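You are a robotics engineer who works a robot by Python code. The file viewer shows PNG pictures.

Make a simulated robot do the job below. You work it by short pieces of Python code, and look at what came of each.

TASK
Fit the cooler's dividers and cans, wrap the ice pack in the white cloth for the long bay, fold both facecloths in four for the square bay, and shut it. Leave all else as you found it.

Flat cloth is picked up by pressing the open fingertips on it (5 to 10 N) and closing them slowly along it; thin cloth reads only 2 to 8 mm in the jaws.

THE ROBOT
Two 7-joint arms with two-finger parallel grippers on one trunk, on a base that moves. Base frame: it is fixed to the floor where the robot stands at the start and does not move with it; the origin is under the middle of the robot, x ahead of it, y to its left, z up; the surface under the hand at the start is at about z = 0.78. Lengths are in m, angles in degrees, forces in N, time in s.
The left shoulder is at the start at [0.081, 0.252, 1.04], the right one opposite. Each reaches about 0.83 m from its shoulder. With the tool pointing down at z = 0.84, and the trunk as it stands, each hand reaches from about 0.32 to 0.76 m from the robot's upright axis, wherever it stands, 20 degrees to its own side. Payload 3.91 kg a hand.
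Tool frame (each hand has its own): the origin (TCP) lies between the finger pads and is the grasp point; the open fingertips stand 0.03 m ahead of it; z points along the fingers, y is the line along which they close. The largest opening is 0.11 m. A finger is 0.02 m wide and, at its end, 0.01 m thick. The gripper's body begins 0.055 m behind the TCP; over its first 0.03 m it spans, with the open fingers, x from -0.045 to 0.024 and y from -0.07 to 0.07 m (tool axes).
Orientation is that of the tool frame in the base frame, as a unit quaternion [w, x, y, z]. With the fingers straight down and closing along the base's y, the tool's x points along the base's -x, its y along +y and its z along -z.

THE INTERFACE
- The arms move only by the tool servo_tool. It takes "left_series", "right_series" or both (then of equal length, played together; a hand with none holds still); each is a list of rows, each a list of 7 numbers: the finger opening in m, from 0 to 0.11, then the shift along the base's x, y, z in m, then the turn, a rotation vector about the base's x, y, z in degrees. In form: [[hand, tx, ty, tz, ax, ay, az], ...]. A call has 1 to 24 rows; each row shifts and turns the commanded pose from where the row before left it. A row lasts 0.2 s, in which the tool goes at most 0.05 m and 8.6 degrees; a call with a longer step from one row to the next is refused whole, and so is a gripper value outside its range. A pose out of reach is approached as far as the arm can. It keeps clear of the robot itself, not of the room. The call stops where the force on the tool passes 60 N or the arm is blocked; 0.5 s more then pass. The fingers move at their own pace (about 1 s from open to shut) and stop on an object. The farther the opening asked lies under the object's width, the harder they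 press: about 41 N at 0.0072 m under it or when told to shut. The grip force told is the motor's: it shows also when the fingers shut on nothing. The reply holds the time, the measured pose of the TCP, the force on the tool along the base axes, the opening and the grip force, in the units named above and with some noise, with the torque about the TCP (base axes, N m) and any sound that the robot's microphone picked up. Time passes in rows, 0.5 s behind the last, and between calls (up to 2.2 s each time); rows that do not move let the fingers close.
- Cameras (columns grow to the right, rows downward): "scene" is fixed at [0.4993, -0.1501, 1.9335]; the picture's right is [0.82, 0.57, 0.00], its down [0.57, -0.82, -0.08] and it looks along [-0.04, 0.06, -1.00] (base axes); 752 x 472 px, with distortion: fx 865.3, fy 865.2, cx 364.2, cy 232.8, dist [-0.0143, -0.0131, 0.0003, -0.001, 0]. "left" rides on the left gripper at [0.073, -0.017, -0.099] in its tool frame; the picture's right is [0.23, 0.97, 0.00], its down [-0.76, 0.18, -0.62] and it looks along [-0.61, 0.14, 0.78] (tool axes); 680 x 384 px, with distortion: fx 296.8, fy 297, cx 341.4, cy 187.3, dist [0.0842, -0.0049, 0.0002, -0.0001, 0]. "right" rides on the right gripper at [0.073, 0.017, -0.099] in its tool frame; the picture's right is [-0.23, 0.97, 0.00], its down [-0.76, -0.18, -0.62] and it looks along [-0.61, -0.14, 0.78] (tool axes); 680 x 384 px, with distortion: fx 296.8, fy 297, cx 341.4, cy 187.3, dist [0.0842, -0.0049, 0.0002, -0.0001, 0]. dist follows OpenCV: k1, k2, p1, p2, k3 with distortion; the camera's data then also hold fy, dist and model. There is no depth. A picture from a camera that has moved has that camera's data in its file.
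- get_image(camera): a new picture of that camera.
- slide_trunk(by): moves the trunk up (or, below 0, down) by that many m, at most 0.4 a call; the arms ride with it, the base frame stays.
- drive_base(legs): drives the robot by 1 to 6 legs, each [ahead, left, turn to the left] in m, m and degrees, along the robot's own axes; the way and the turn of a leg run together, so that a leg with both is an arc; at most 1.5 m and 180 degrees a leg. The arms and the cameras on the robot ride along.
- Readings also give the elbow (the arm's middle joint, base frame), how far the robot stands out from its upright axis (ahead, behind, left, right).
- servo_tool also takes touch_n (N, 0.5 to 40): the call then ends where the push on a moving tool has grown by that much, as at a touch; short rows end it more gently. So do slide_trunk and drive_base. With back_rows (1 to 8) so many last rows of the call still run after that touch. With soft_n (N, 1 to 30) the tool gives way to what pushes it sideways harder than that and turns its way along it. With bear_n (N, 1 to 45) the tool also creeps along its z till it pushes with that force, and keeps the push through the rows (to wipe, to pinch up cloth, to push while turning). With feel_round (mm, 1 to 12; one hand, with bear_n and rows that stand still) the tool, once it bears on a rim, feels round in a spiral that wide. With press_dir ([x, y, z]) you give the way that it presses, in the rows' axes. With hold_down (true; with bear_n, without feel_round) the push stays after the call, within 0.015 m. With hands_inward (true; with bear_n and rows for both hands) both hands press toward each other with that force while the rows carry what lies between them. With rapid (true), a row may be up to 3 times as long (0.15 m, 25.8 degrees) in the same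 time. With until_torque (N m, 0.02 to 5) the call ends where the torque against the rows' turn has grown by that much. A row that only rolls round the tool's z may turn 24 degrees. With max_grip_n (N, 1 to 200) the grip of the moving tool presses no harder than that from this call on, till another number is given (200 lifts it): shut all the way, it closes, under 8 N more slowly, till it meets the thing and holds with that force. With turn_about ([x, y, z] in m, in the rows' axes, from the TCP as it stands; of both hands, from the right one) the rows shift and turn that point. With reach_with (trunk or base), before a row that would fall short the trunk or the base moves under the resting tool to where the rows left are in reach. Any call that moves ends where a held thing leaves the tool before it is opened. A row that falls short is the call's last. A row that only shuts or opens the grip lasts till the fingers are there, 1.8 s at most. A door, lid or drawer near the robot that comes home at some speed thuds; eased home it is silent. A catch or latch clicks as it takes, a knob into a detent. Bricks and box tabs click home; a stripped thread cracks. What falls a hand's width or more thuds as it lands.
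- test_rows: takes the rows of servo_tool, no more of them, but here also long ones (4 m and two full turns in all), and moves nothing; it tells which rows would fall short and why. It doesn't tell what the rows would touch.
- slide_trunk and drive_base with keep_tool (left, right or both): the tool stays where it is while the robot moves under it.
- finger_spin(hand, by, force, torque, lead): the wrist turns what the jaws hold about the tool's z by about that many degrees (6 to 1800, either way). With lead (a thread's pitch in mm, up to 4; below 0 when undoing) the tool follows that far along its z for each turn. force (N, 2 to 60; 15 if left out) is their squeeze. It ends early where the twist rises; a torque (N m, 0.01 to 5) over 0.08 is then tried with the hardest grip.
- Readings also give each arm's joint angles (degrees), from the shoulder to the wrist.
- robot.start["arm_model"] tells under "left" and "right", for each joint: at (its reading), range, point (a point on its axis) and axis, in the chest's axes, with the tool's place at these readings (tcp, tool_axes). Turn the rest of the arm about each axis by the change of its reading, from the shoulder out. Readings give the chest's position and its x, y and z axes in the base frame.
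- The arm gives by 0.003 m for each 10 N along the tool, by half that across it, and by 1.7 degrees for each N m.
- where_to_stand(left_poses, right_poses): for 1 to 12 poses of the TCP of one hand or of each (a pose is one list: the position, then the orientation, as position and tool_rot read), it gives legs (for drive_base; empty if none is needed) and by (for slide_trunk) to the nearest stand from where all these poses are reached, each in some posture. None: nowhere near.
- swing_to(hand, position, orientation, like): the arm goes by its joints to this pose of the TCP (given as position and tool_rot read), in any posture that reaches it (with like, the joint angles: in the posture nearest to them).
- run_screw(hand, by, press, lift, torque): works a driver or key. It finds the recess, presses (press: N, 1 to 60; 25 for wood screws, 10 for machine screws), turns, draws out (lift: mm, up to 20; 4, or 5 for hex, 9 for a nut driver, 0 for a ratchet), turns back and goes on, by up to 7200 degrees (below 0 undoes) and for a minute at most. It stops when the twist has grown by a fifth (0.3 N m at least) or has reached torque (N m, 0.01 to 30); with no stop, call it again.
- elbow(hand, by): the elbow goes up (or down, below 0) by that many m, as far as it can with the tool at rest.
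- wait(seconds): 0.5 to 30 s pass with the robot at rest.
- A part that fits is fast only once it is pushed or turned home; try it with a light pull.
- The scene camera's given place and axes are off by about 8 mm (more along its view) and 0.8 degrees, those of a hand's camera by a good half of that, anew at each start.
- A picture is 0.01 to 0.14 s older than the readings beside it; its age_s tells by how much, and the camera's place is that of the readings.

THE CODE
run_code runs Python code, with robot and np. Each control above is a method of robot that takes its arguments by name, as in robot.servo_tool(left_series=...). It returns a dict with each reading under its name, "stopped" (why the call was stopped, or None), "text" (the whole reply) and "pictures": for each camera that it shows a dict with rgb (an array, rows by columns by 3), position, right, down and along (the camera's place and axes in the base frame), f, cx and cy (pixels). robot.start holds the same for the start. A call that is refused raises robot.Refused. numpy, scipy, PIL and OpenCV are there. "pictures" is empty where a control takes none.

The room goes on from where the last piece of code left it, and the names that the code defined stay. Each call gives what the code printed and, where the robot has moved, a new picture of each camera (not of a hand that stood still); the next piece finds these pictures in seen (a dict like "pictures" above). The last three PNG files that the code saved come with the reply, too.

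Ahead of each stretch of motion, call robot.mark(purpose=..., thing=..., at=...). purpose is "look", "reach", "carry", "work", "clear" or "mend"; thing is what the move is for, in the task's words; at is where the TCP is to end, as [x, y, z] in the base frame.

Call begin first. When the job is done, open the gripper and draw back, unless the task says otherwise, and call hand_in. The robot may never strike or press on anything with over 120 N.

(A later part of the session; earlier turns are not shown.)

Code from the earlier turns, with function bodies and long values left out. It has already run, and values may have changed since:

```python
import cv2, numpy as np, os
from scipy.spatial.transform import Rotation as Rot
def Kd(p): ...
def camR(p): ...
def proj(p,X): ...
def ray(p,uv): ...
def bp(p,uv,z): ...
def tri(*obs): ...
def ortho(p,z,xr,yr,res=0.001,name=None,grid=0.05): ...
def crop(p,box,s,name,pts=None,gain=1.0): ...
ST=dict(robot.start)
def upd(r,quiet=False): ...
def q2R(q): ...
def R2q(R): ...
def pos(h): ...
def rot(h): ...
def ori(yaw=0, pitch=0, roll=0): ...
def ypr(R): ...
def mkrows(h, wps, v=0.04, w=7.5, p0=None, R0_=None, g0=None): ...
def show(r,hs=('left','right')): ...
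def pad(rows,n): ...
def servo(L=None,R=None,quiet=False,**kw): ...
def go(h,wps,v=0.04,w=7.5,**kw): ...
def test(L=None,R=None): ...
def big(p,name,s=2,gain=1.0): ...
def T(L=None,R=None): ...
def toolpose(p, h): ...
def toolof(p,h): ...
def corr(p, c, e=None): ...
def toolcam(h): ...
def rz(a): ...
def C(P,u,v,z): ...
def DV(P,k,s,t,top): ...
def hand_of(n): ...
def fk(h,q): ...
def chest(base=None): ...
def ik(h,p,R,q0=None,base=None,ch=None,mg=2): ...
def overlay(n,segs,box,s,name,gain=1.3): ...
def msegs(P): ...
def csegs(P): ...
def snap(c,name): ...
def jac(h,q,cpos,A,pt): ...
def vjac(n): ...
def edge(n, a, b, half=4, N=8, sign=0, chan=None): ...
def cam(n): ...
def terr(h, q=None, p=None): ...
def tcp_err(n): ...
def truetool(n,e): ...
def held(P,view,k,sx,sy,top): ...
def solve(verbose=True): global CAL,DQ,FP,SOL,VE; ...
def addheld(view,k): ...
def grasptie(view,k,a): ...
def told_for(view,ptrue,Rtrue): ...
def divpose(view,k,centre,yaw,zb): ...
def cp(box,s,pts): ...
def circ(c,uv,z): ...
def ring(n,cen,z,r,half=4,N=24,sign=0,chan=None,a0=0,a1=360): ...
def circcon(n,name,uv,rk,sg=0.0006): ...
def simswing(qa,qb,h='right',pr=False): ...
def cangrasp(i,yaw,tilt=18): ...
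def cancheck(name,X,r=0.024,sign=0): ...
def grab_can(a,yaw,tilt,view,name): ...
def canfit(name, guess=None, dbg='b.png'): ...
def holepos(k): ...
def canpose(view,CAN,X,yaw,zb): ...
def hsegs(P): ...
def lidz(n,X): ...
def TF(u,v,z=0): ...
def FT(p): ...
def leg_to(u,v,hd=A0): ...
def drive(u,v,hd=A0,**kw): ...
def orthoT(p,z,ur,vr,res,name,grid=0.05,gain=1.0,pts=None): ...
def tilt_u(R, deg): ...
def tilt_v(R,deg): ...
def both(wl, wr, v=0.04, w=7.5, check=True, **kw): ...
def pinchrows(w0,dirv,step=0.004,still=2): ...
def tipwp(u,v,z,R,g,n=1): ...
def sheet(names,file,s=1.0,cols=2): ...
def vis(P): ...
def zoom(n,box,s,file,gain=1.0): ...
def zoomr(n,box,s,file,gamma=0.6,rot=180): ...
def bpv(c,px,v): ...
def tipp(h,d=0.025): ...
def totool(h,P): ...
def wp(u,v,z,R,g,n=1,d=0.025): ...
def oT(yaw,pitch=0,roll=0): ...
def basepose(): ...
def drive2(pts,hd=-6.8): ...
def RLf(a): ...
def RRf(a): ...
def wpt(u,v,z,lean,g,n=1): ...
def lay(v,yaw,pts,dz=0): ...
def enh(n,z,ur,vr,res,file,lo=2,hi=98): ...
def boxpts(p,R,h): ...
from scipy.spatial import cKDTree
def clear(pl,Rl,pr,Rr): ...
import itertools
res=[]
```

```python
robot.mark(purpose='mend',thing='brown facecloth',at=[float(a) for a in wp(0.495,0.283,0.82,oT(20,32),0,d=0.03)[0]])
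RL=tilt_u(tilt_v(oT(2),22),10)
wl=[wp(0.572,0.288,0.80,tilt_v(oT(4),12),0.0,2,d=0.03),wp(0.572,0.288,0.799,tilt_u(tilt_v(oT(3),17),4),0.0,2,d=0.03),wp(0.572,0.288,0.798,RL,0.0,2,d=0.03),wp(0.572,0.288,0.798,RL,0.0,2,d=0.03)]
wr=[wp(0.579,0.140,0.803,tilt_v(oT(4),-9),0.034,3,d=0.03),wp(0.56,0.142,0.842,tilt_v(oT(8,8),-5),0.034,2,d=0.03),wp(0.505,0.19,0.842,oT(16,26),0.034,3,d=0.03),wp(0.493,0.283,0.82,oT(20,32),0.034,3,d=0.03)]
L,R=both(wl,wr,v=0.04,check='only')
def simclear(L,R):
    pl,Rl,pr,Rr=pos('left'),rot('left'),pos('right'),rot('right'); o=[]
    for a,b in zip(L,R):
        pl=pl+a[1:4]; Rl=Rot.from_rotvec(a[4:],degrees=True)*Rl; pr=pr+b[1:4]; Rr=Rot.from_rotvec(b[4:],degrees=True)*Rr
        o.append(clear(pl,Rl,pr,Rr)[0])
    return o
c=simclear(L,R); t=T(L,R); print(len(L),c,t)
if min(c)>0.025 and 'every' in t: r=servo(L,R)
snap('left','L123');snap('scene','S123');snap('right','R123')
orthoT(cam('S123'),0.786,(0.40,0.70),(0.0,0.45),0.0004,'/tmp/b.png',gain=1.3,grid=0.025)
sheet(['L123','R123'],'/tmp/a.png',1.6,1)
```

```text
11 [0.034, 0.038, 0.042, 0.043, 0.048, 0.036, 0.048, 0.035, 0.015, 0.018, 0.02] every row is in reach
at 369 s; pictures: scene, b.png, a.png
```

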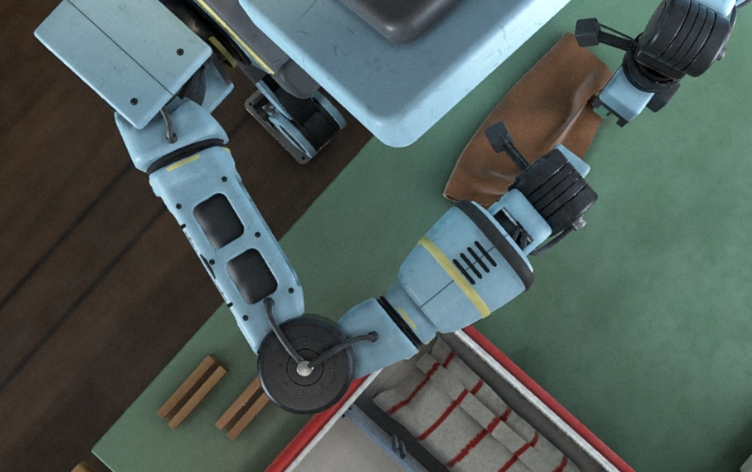

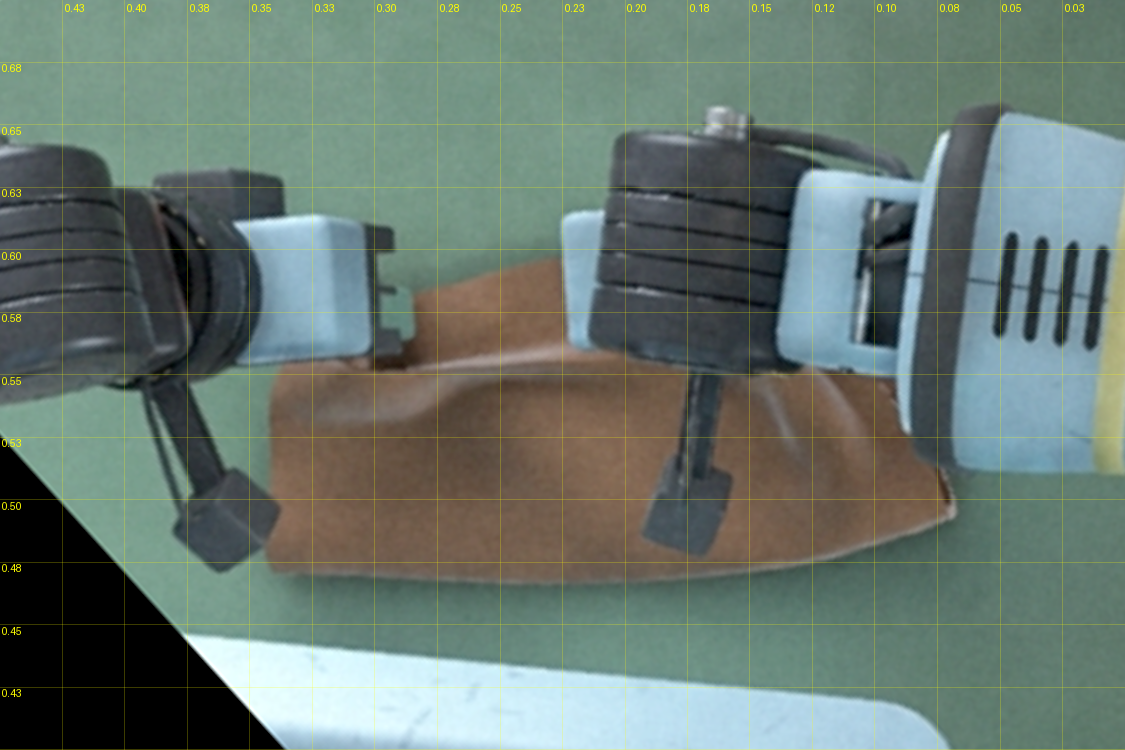

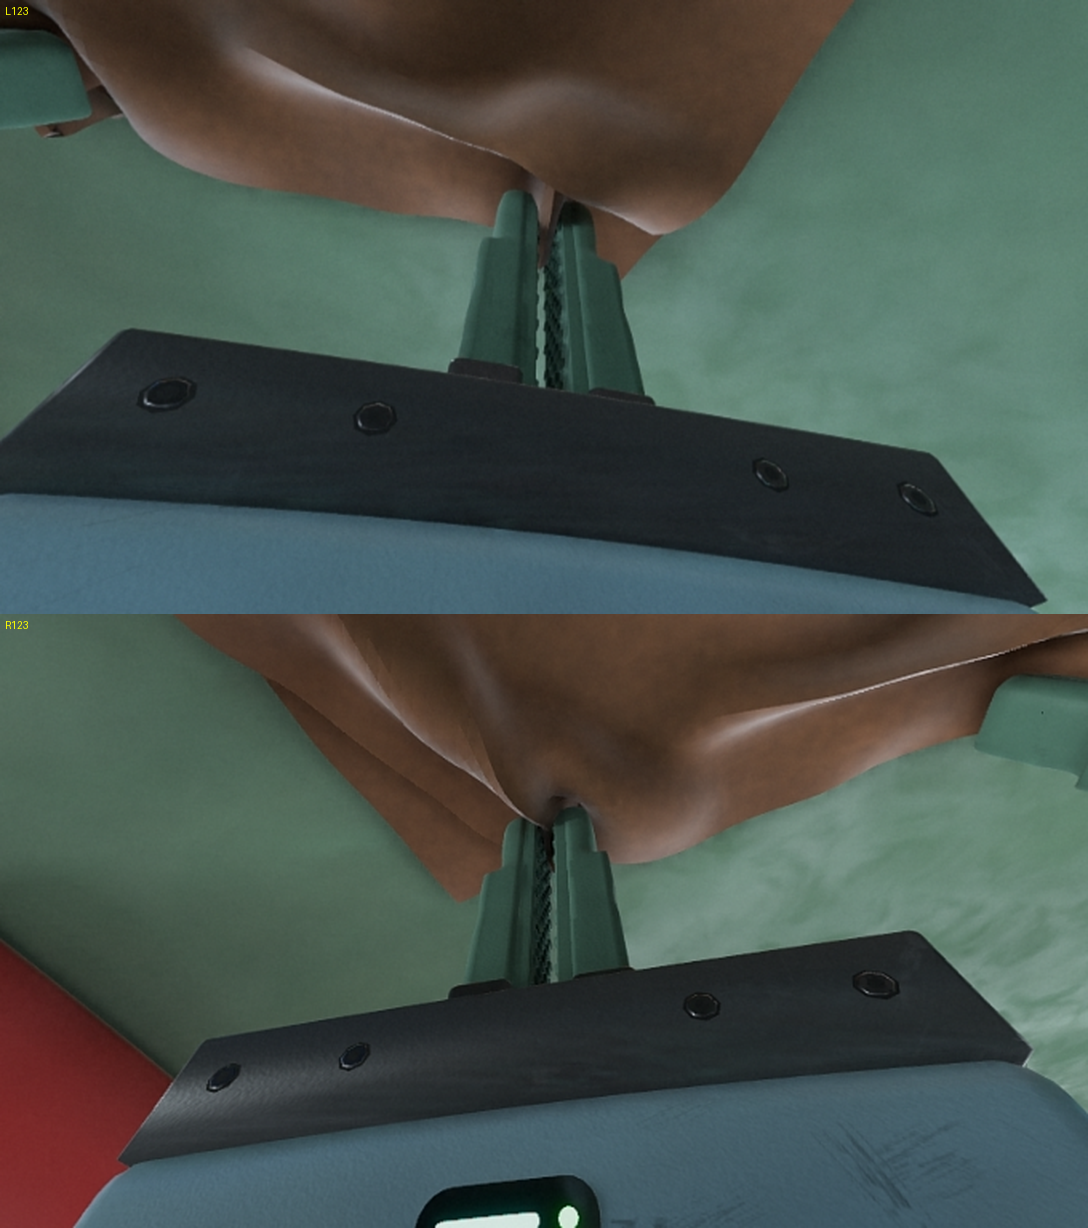

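```python
RL=tilt_u(tilt_v(oT(2),25),16)
wl=[wp(0.572,0.288,0.80,tilt_v(oT(4),12),0.0,2,d=0.03),wp(0.573,0.288,0.799,tilt_u(tilt_v(oT(3),19),7),0.0,2,d=0.03),wp(0.574,0.288,0.798,RL,0.0,2,d=0.03),wp(0.574,0.288,0.798,RL,0.0,2,d=0.03)]
wr=[wp(0.579,0.140,0.803,tilt_v(oT(4),-9),0.034,3,d=0.03),wp(0.56,0.142,0.84,tilt_v(oT(8,8),-5),0.034,2,d=0.03),wp(0.495,0.18,0.832,oT(16,29),0.034,3,d=0.03),wp(0.49,0.283,0.82,oT(20,34),0.034,3,d=0.03)]
L,R=both(wl,wr,v=0.04,check='only')
c=simclear(L,R); t=T(L,R); print(len(L),c,t)
if min(c)>0.025 and 'every' in t: r=servo(L,R)
snap('left','L123');snap('scene','S123');snap('right','R123')
orthoT(cam('S123'),0.786,(0.40,0.70),(0.0,0.45),0.0004,'/tmp/b.png',gain=1.3,grid=0.025)
sheet(['L123','R123'],'/tmp/a.png',1.6,1)
```

```text
11 [0.034, 0.038, 0.042, 0.045, 0.05, 0.048, 0.061, 0.066, 0.051, 0.047, 0.043] every row is in reach
t 371.4 stopped: None
  left [0.6125 0.2295 0.825 ] ypr [ -4.8 -16.7 -24.3] F [-0.1, -0.2, 0.2] T [0.15, -0.05, -0.04] w 0.0048 gf 41.1 
    q [104.4, 42.2, -72.8, 104.6, 102.6, -82.8, 65.2] elb [0.519, 0.5719, 0.958]
  right [0.5031 0.2189 0.8447] ypr [13.  34.3  0.2] F [0.3, -0.5, 0.0] T [0.04, 0.04, 0.06] w 0.0342 gf 0.1 
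    q [128.0, -4.1, -99.2, 121.4, 55.8, -89.6, 108.4] elb [0.516, -0.086, 1.058]
   left joints allow a turn about the tool's z of [230.0, -110.0]
   right joints allow a turn about the tool's z of [90.0, -120.0]
   stops so far 2
at 371 s; pictures: scene, right, left, b.png, a.png
```

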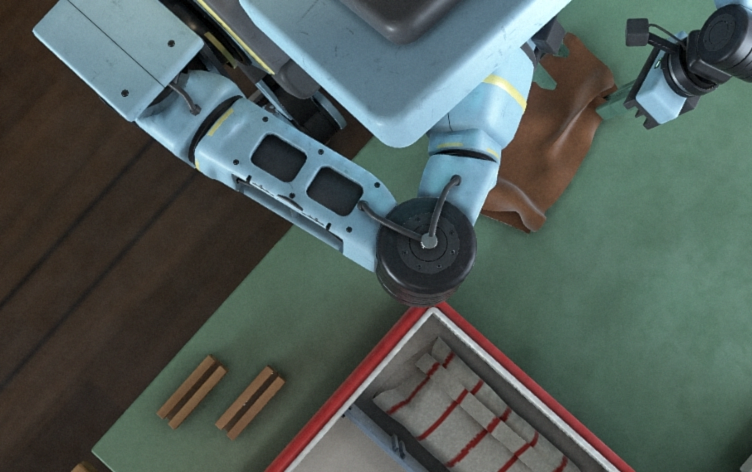

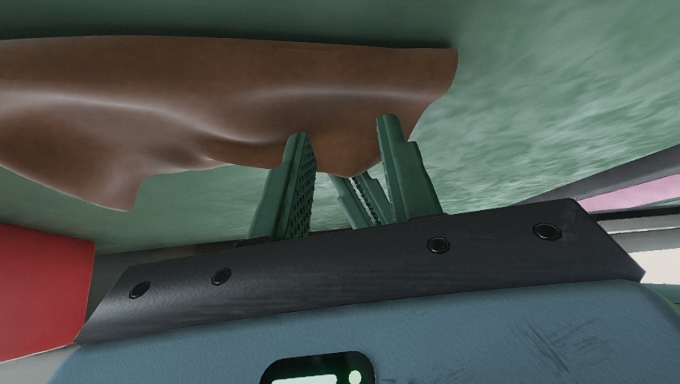

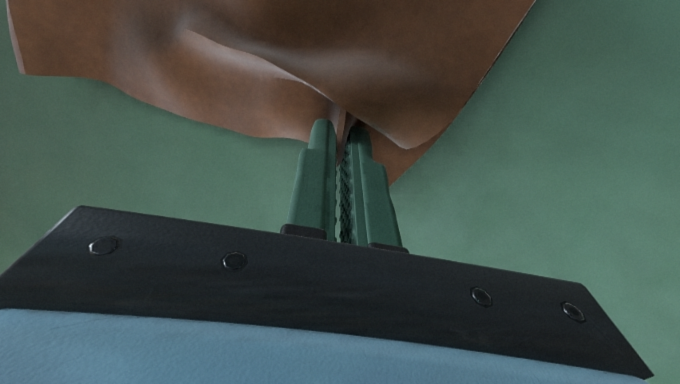

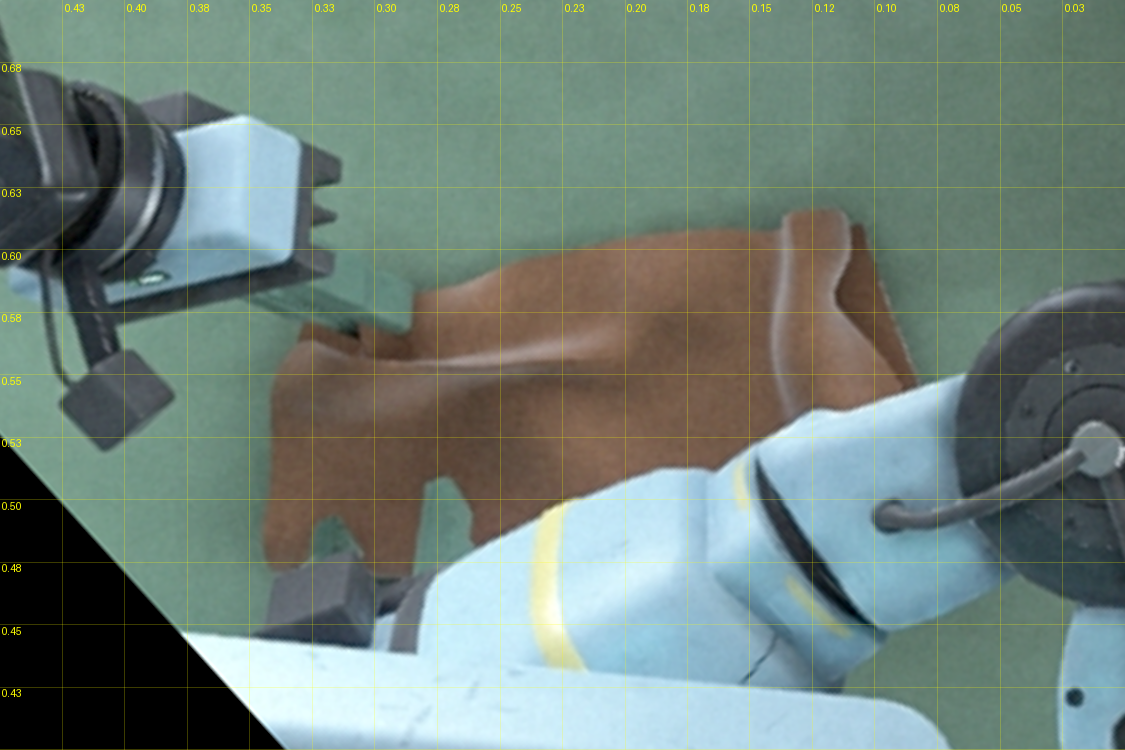

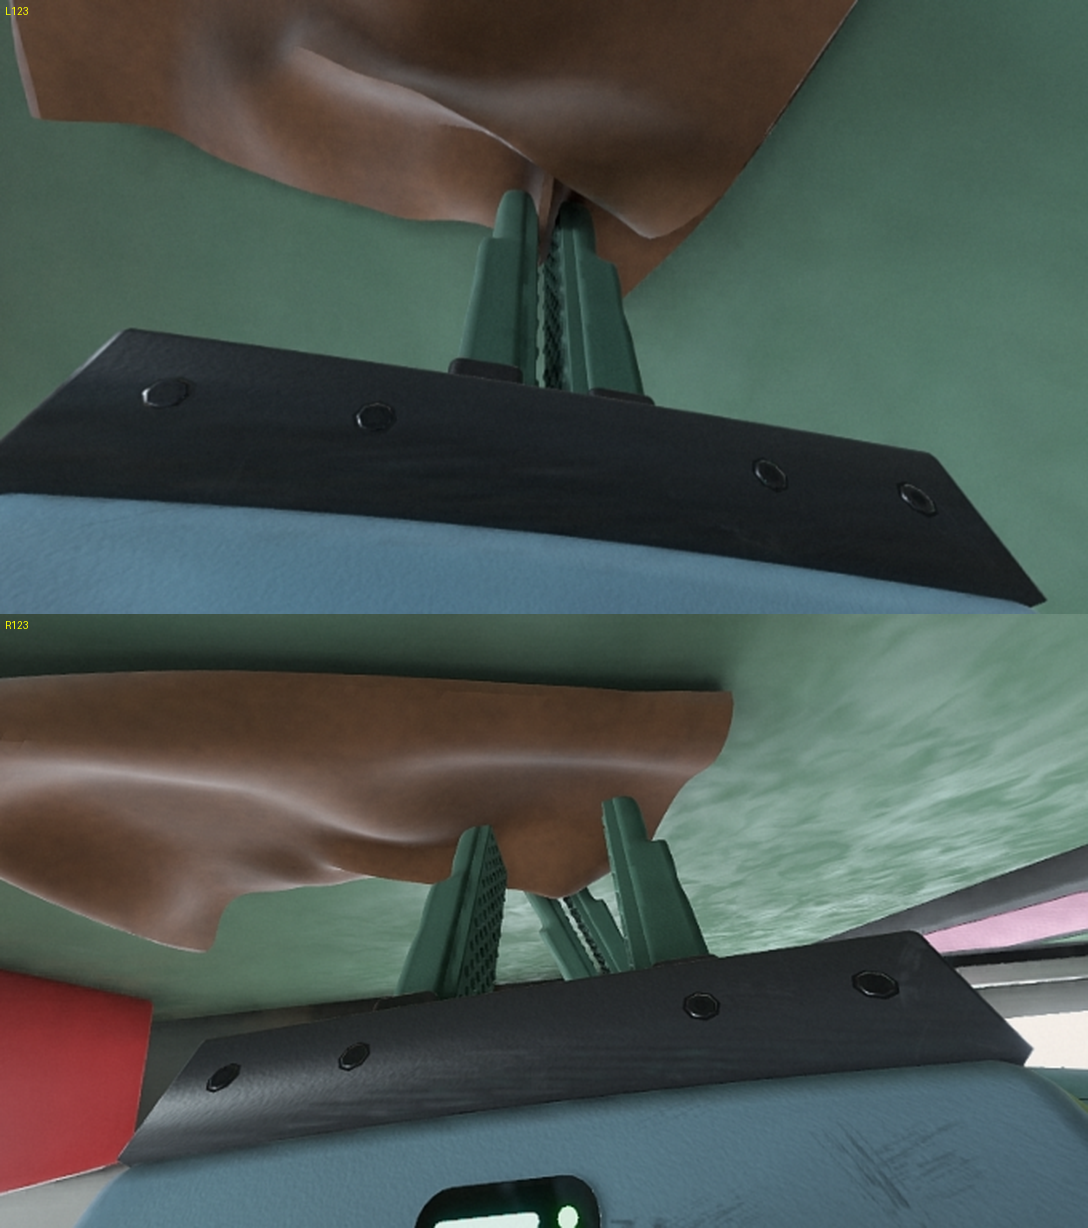

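```python
robot.mark(purpose='mend',thing='brown facecloth',at=[float(a) for a in wp(0.464,0.289,0.793,oT(16,34),0,d=0.03)[0]])
R=mkrows('right',[wp(0.504,0.289,0.806,oT(16,34),0.034,1,d=0.03),wp(0.505,0.289,0.7945,oT(16,34),0.034,2,d=0.03)])
c=simclear([[0]*7]*len(R),R); print(c)
if min(c)>0.025:
    r=servo(None,R,quiet=True)
    d=TF(-0.007,0,0)
    rows=[[0.034,0,0,0,0,0,0]]*2+[[0.034,float(d[0]),float(d[1]),0,0,0,0]]*6
    r=servo(None,rows,bear_n=3,press_dir=[0,0,-1])
    print(ST['left_ft_force'],FT(tipp('right',0.03)))
snap('left','L124');snap('scene','S124');snap('right','R124')
orthoT(cam('S124'),0.786,(0.40,0.70),(0.0,0.45),0.0004,'/tmp/b.png',gain=1.3,grid=0.025)
sheet(['L124','R124'],'/tmp/a.png',1.6,1)
```

```text
[0.034, 0.037, 0.04]
t 374.6 stopped: None
  right [0.4777 0.2293 0.8157] ypr [ 9.3 34.  -0.1] F [2.8, -0.9, 2.8] T [0.04, 0.01, 0.05] w 0.0342 gf 0.0 
    q [123.5, -9.2, -101.9, 120.4, 53.1, -94.6, 115.7] elb [0.514, -0.0559, 1.031]
   right joints allow a turn about the tool's z of [80.0, -40.0]
   stops so far 2
[-2.4, 0.7, 0.6] [0.46330201 0.28885001 0.79081594]
at 375 s; pictures: scene, right, b.png, a.png
```

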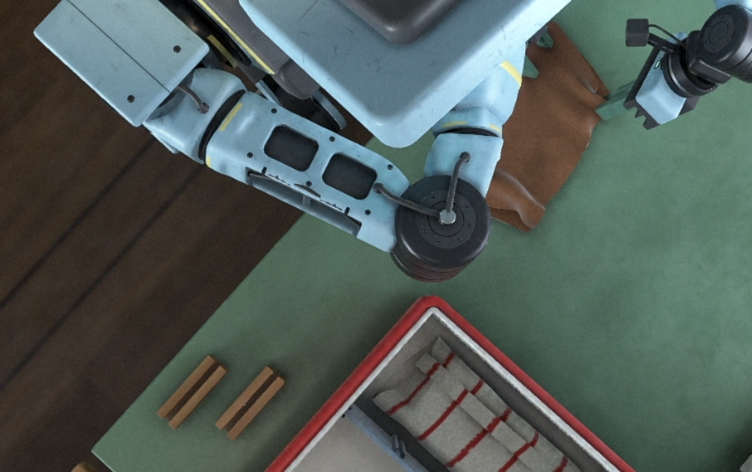

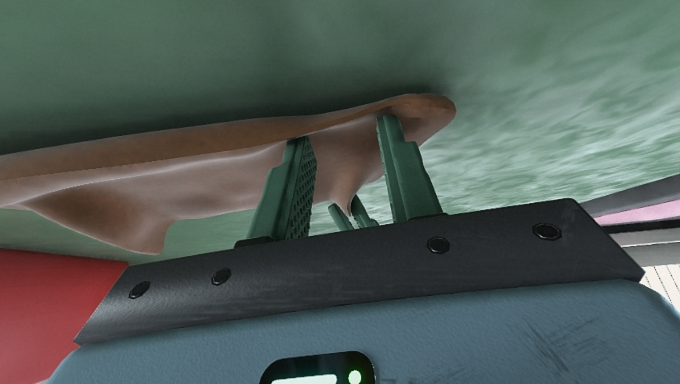

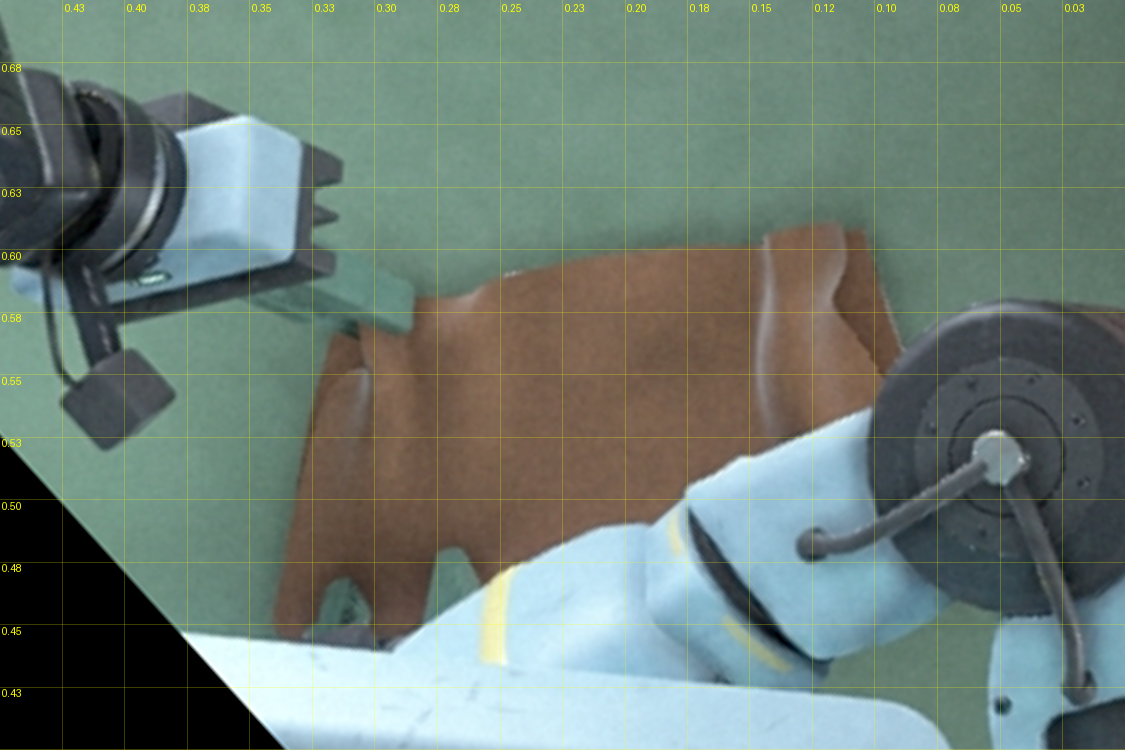

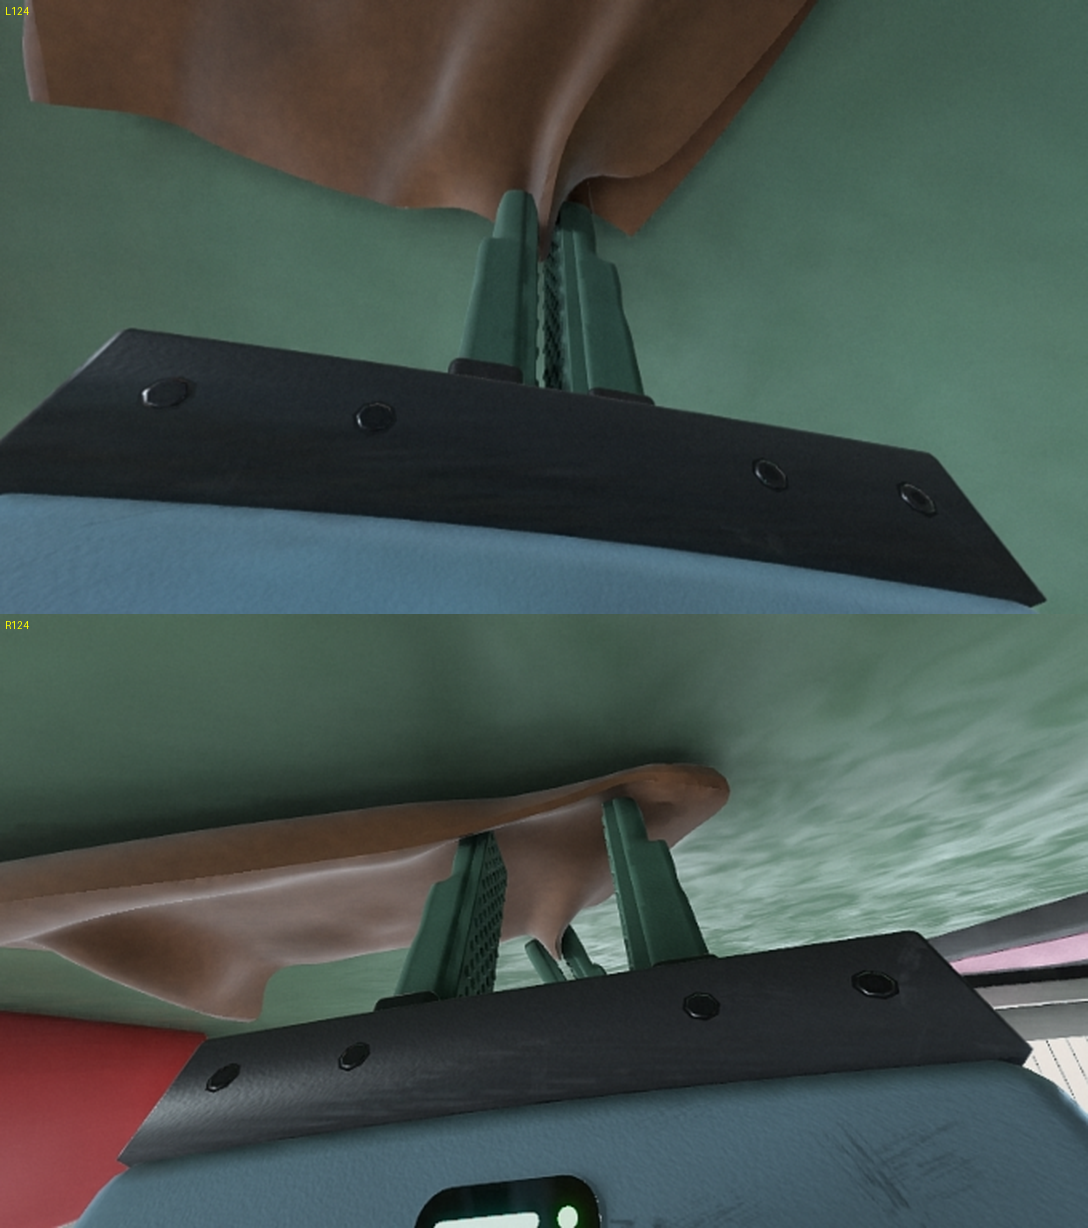

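```python
robot.mark(purpose='clear',thing='brown facecloth',at=[float(a) for a in TF(0.58,0.45,0.93)])
R0=tilt_u(oT(3),3)
wl=[wp(0.572,0.288,0.7905,R0,0.0,3,d=0.03),wp(0.571,0.308,0.7905,R0,0.044,4,d=0.03),wp(0.572,0.312,0.825,R0,0.044,1,d=0.03),(TF(0.58,0.45,0.93),oT(0),0.044,4)]
wr=[wp(0.463,0.262,0.815,oT(14,34),0.034,3,d=0.03),wp(0.455,0.215,0.835,oT(10,30),0.05,4,d=0.03),wp(0.458,0.21,0.84,oT(9,26),0.062,1,d=0.03),(TF(0.525,0.212,0.90),oT(4),0.062,4)]
wr[0]=wp(0.462,0.27,0.82,oT(14,34),0.034,3,d=0.03)
L,R=both(wl,wr,v=0.04,w=8.4,check='only')
# first row of the right hand goes straight up
c=simclear(L,R); t=T(L,R); print(len(L),c,t)
up=np.array(R[0][1:4]); 
for k in range(3): 
    pass
tot=sum(np.array(R[k][1:4]) for k in range(3)); R[0][1:4]=[0.0,0.0,0.012]; 
for k in(1,2): R[k][1:4]=[float(a) for a in (tot-np.array([0,0,0.012]))/2]
c=simclear(L,R); print(c)
if min(c)>0.02 and 'every' in t: r=servo(L,R)
snap('left','L125');snap('scene','S125');snap('right','R125')
orthoT(cam('S125'),0.786,(0.40,0.70),(0.0,0.45),0.0004,'/tmp/b.png',gain=1.3,grid=0.025)
orthoT(cam('R125'),0.788,(0.40,0.70),(0.0,0.45),0.0004,'/tmp/c.png',gain=1.5,grid=0.025)
```

```text
13 [0.062, 0.047, 0.03, 0.017, 0.022, 0.026, 0.029, 0.032, 0.026, 0.024, 0.055, 0.065, 0.095] every row is in reach
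[0.058, 0.046, 0.03, 0.017, 0.022, 0.026, 0.029, 0.032, 0.026, 0.024, 0.055, 0.065, 0.095]
at 375 s; pictures: scene, b.png, c.png
```

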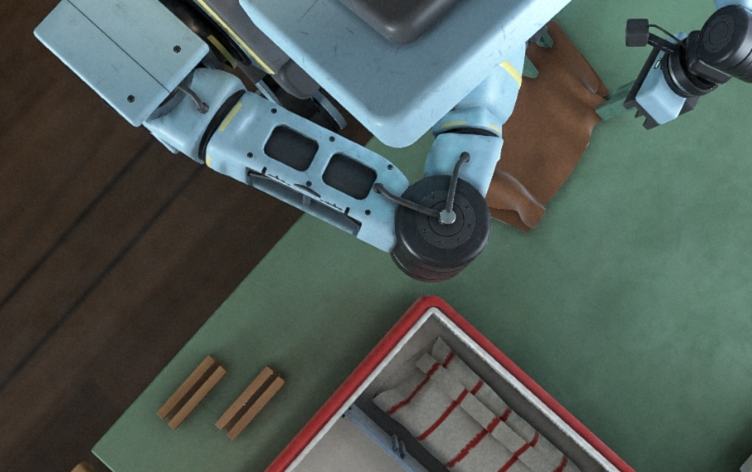

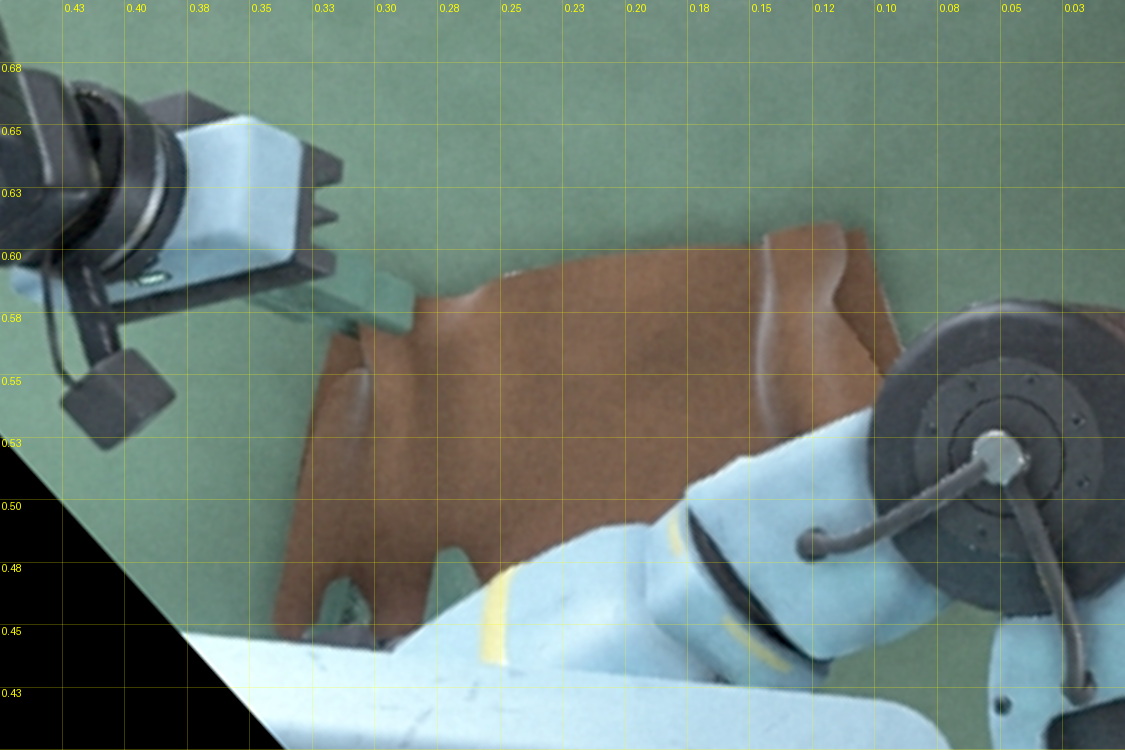

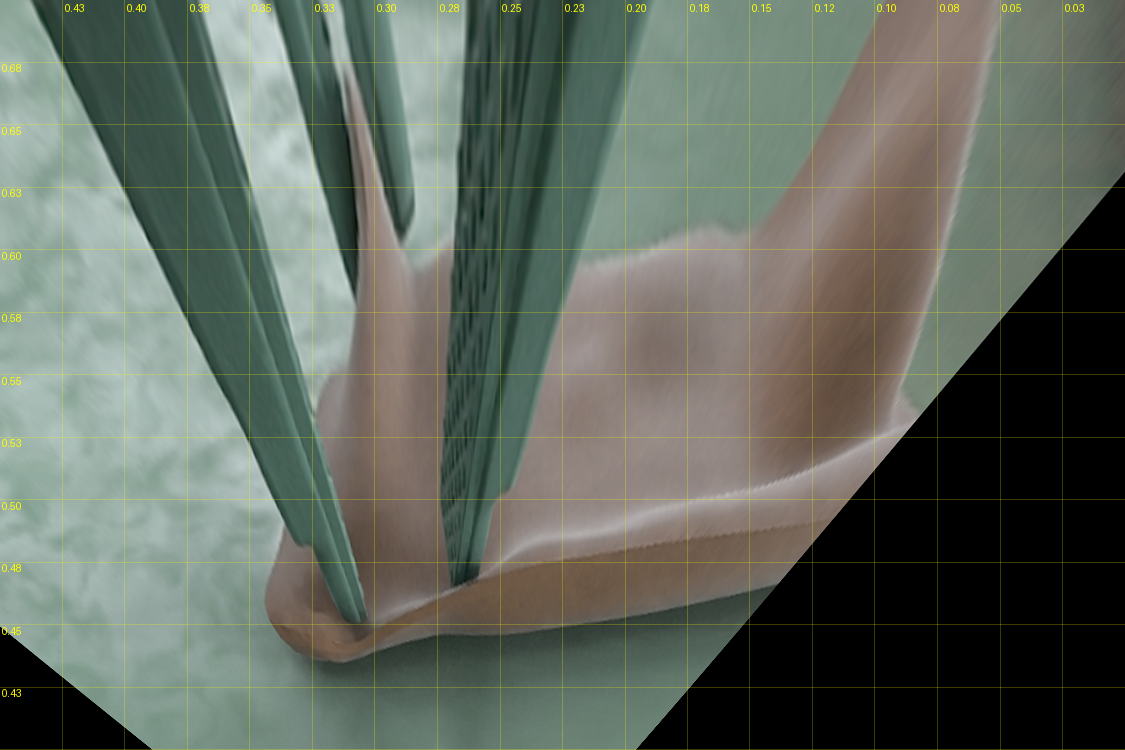

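```python
R0=tilt_u(oT(3),13)
wl=[wp(0.572,0.288,0.792,R0,0.0,3,d=0.03),wp(0.571,0.308,0.792,R0,0.044,4,d=0.03),wp(0.574,0.312,0.825,R0,0.044,1,d=0.03),(TF(0.58,0.45,0.93),oT(0),0.044,4)]
wr=[wp(0.462,0.27,0.82,oT(14,34),0.034,3,d=0.03),wp(0.458,0.215,0.835,oT(10,30),0.05,4,d=0.03),wp(0.462,0.21,0.84,oT(9,25),0.062,1,d=0.03),(TF(0.522,0.212,0.90),oT(7),0.062,4)]
L,R=both(wl,wr,v=0.04,w=8.4,check='only')
tot=sum(np.array(R[k][1:4]) for k in range(3)); R[0][1:4]=[0.0,0.0,0.012]
for k in(1,2): R[k][1:4]=[float(a) for a in (tot-np.array([0,0,0.012]))/2]
c=simclear(L,R); t=T(L,R); print(len(L),c,t)
if min(c)>0.025 and 'every' in t: r=servo(L,R)
snap('left','L125');snap('scene','S125');snap('right','R125')
orthoT(cam('S125'),0.786,(0.40,0.70),(0.0,0.45),0.0004,'/tmp/b.png',gain=1.3,grid=0.025)
orthoT(cam('R125'),0.788,(0.40,0.70),(0.0,0.45),0.0004,'/tmp/c.png',gain=1.5,grid=0.025)
```

```text
12 [0.064, 0.053, 0.042, 0.044, 0.047, 0.049, 0.051, 0.05, 0.032, 0.058, 0.067, 0.093] every row is in reach
t 377.6 stopped: None
  left [0.629  0.3784 0.9309] ypr [-7.  -0.1 -0.2] F [0.2, 0.0, 0.3] T [0.03, 0.0, -0.01] w 0.0438 gf 0.1 
    q [123.1, 56.9, -74.4, 114.9, 96.4, -103.7, 58.6] elb [0.479, 0.6379, 1.044]
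  right [0.5432 0.1488 0.8995] ypr [ 0.2 -0.7  0.5] F [0.2, -0.2, -0.1] T [0.0, 0.02, 0.01] w 0.0621 gf 0.0 
    q [126.6, 8.4, -84.2, 104.0, 95.1, -95.0, 89.0] elb [0.5112, -0.1579, 1.059]
   left joints allow a turn about the tool's z of [230.0, -110.0]
   right joints allow a turn about the tool's z of [80.0, -260.0]
   stops so far 2
at 378 s; pictures: scene, right, left, b.png, c.png
```

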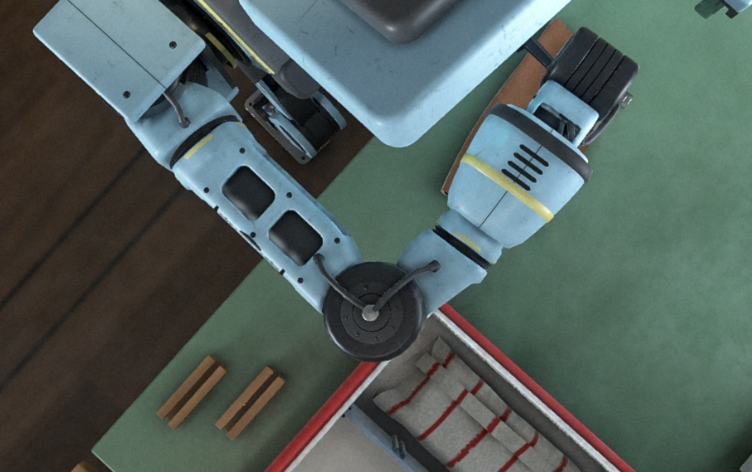

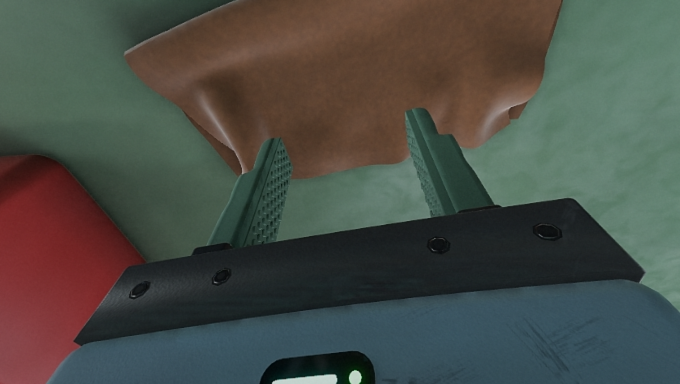

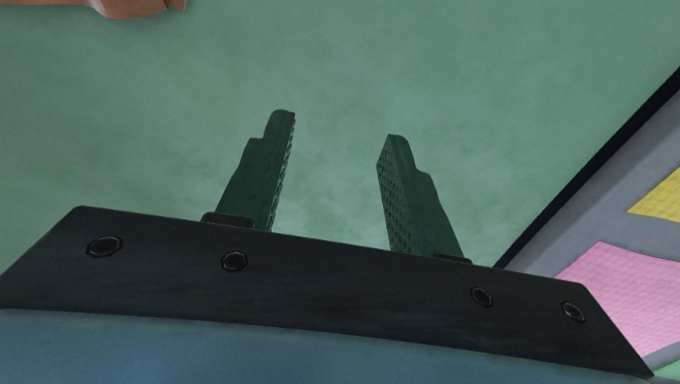

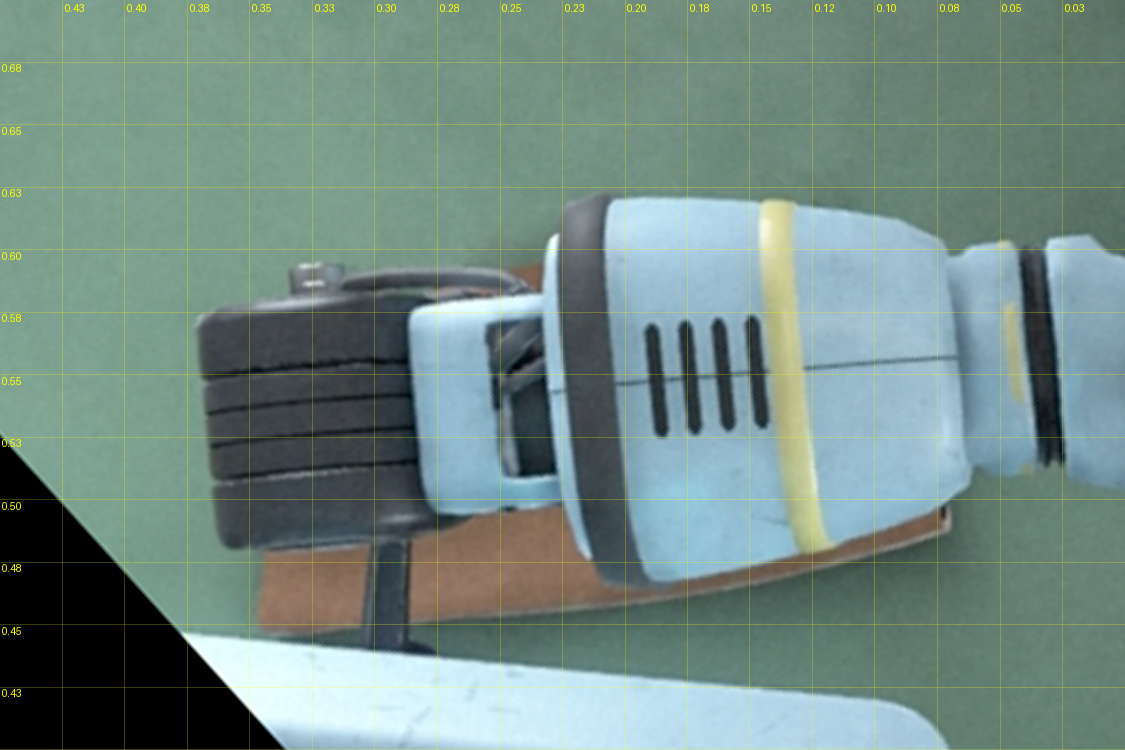

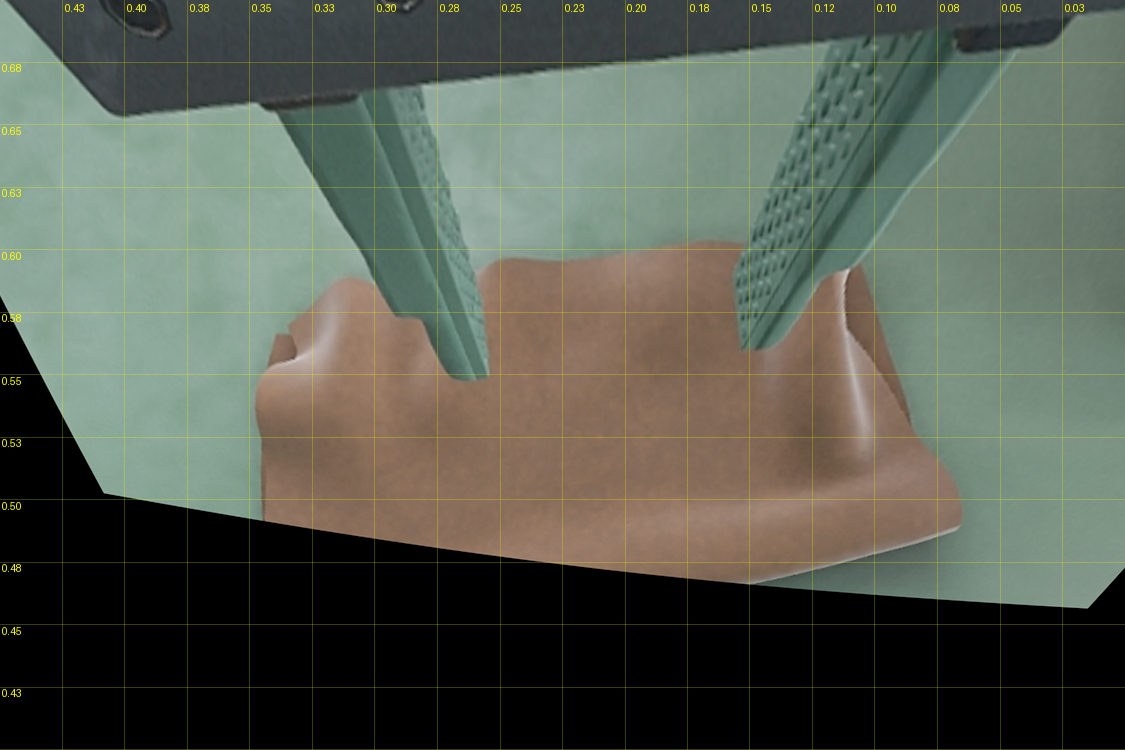

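```python
robot.mark(purpose='reach',thing='brown facecloth',at=[float(a) for a in TF(0.528,0.219,0.817)])
R=mkrows('right',[(TF(0.528,0.219,0.845),oT(7),0.062,2),(TF(0.528,0.219,0.8205),None,0.062,2)])
r=servo(None,R,quiet=True)
robot.mark(purpose='work',thing='brown facecloth',at=[float(a) for a in TF(0.528,0.219,0.817)])
rows=[[w,0,0,0,0,0,0] for w in [0.062,0.062,0.062,0.056,0.050,0.044,0.038,0.032,0.026,0.020,0.014,0.0,0.0]]
r=servo(None,rows,bear_n=8)
snap('left','L126');snap('scene','S126');snap('right','R126')
orthoT(cam('S126'),0.786,(0.40,0.70),(0.0,0.45),0.0004,'/tmp/b.png',gain=1.3,grid=0.025)
zoom('R126',(60,0,620,240),2.2,'/tmp/c.png',1.6)
```

```text
t 383.4 stopped: None
  right [0.5497 0.156  0.8151] ypr [ 0.   0.6 -0.1] F [1.0, 2.3, 8.1] T [0.05, -0.01, 0.0] w 0.0093 gf 40.6 
    q [119.7, 7.0, -91.9, 102.6, 85.0, -88.6, 88.9] elb [0.512, -0.15, 1.0151]
   left_mean force [0.32, 0.29, 0.33]
   right_mean force [-0.06, 0.66, 6.92]
   right joints allow a turn about the tool's z of [80.0, -260.0]
   stops so far 2
at 383 s; pictures: scene, right, b.png, c.png
```

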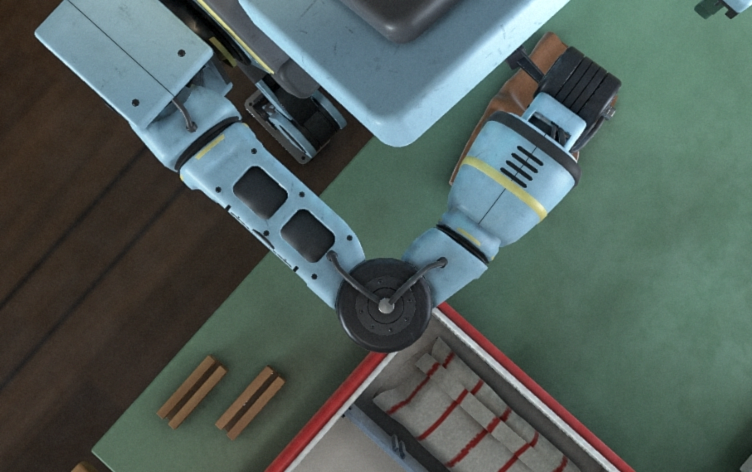

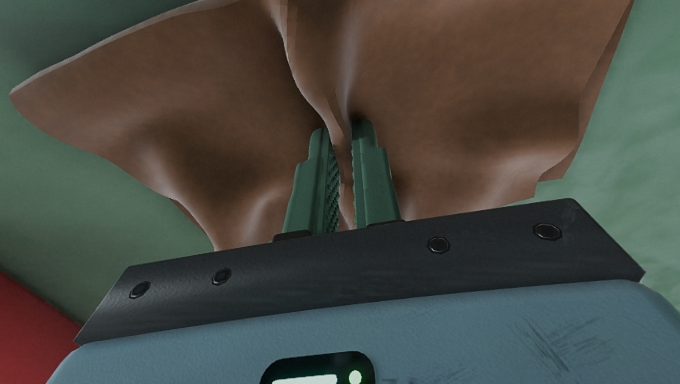

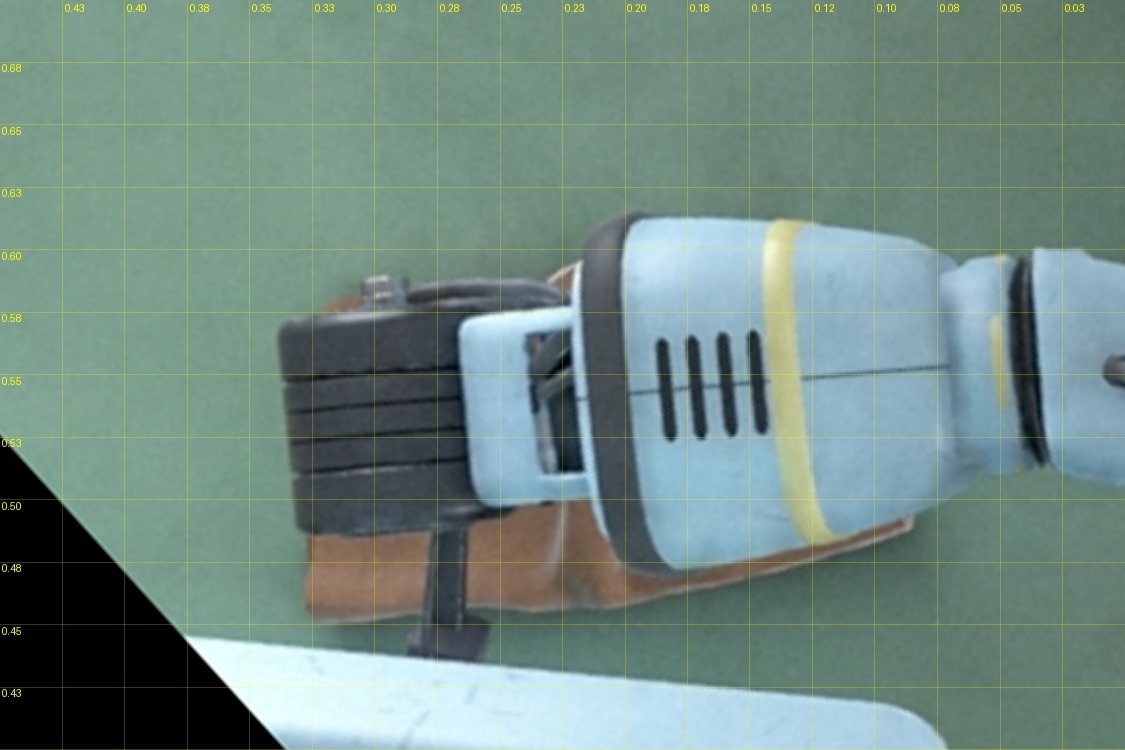

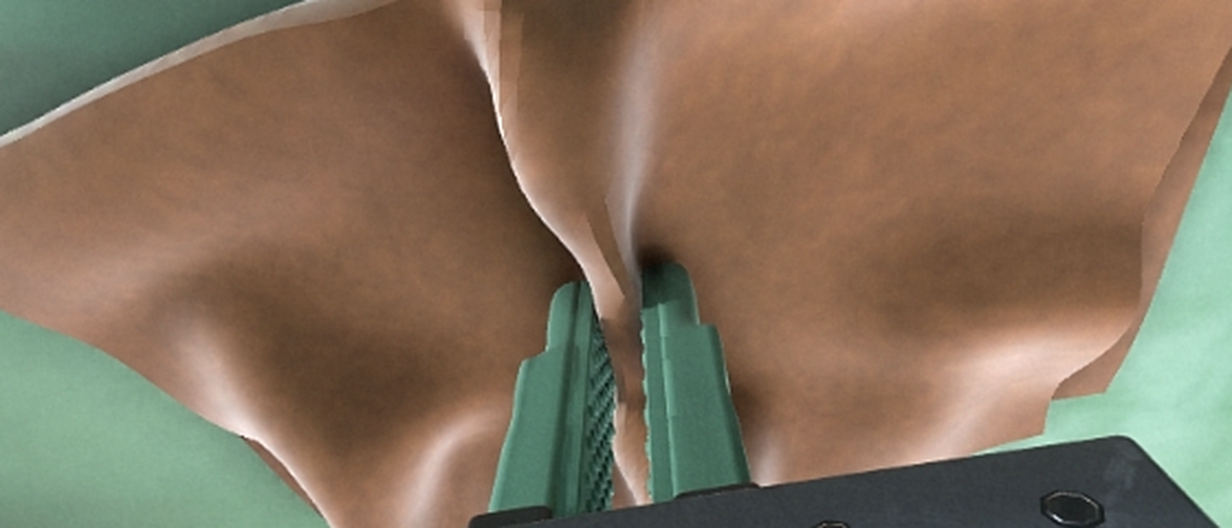

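```python
robot.mark(purpose='carry',thing='brown facecloth',at=[float(a) for a in TF(0.686,-0.40,0.88)])
R=mkrows('right',[(TF(0.528,0.219,0.85),None,0.0,2),(TF(0.535,0.214,0.93),oT(6),0.0,3),(TF(0.575,0.17,1.02),oT(3,1),0.0,3)],v=0.036)
print(T(None,R))
r=servo(None,R)
snap('left','L127');snap('scene','S127');snap('right','R127')
zoom('R127',(200,0,500,240),3.5,'/tmp/c.png',1.6)
```

```text
every row is in reach
t 385.5 stopped: None
  right [0.5913 0.1001 1.0164] ypr [-3.6  0.7 -0.4] F [-0.1, 0.2, -0.6] T [-0.04, 0.0, 0.06] w 0.0084 gf 39.7 
    q [141.0, 13.1, -81.9, 93.2, 107.1, -101.0, 79.6] elb [0.4901, -0.1827, 1.141]
   right joints allow a turn about the tool's z of [100.0, -250.0]
   stops so far 2
at 386 s; pictures: scene, right, c.png
```

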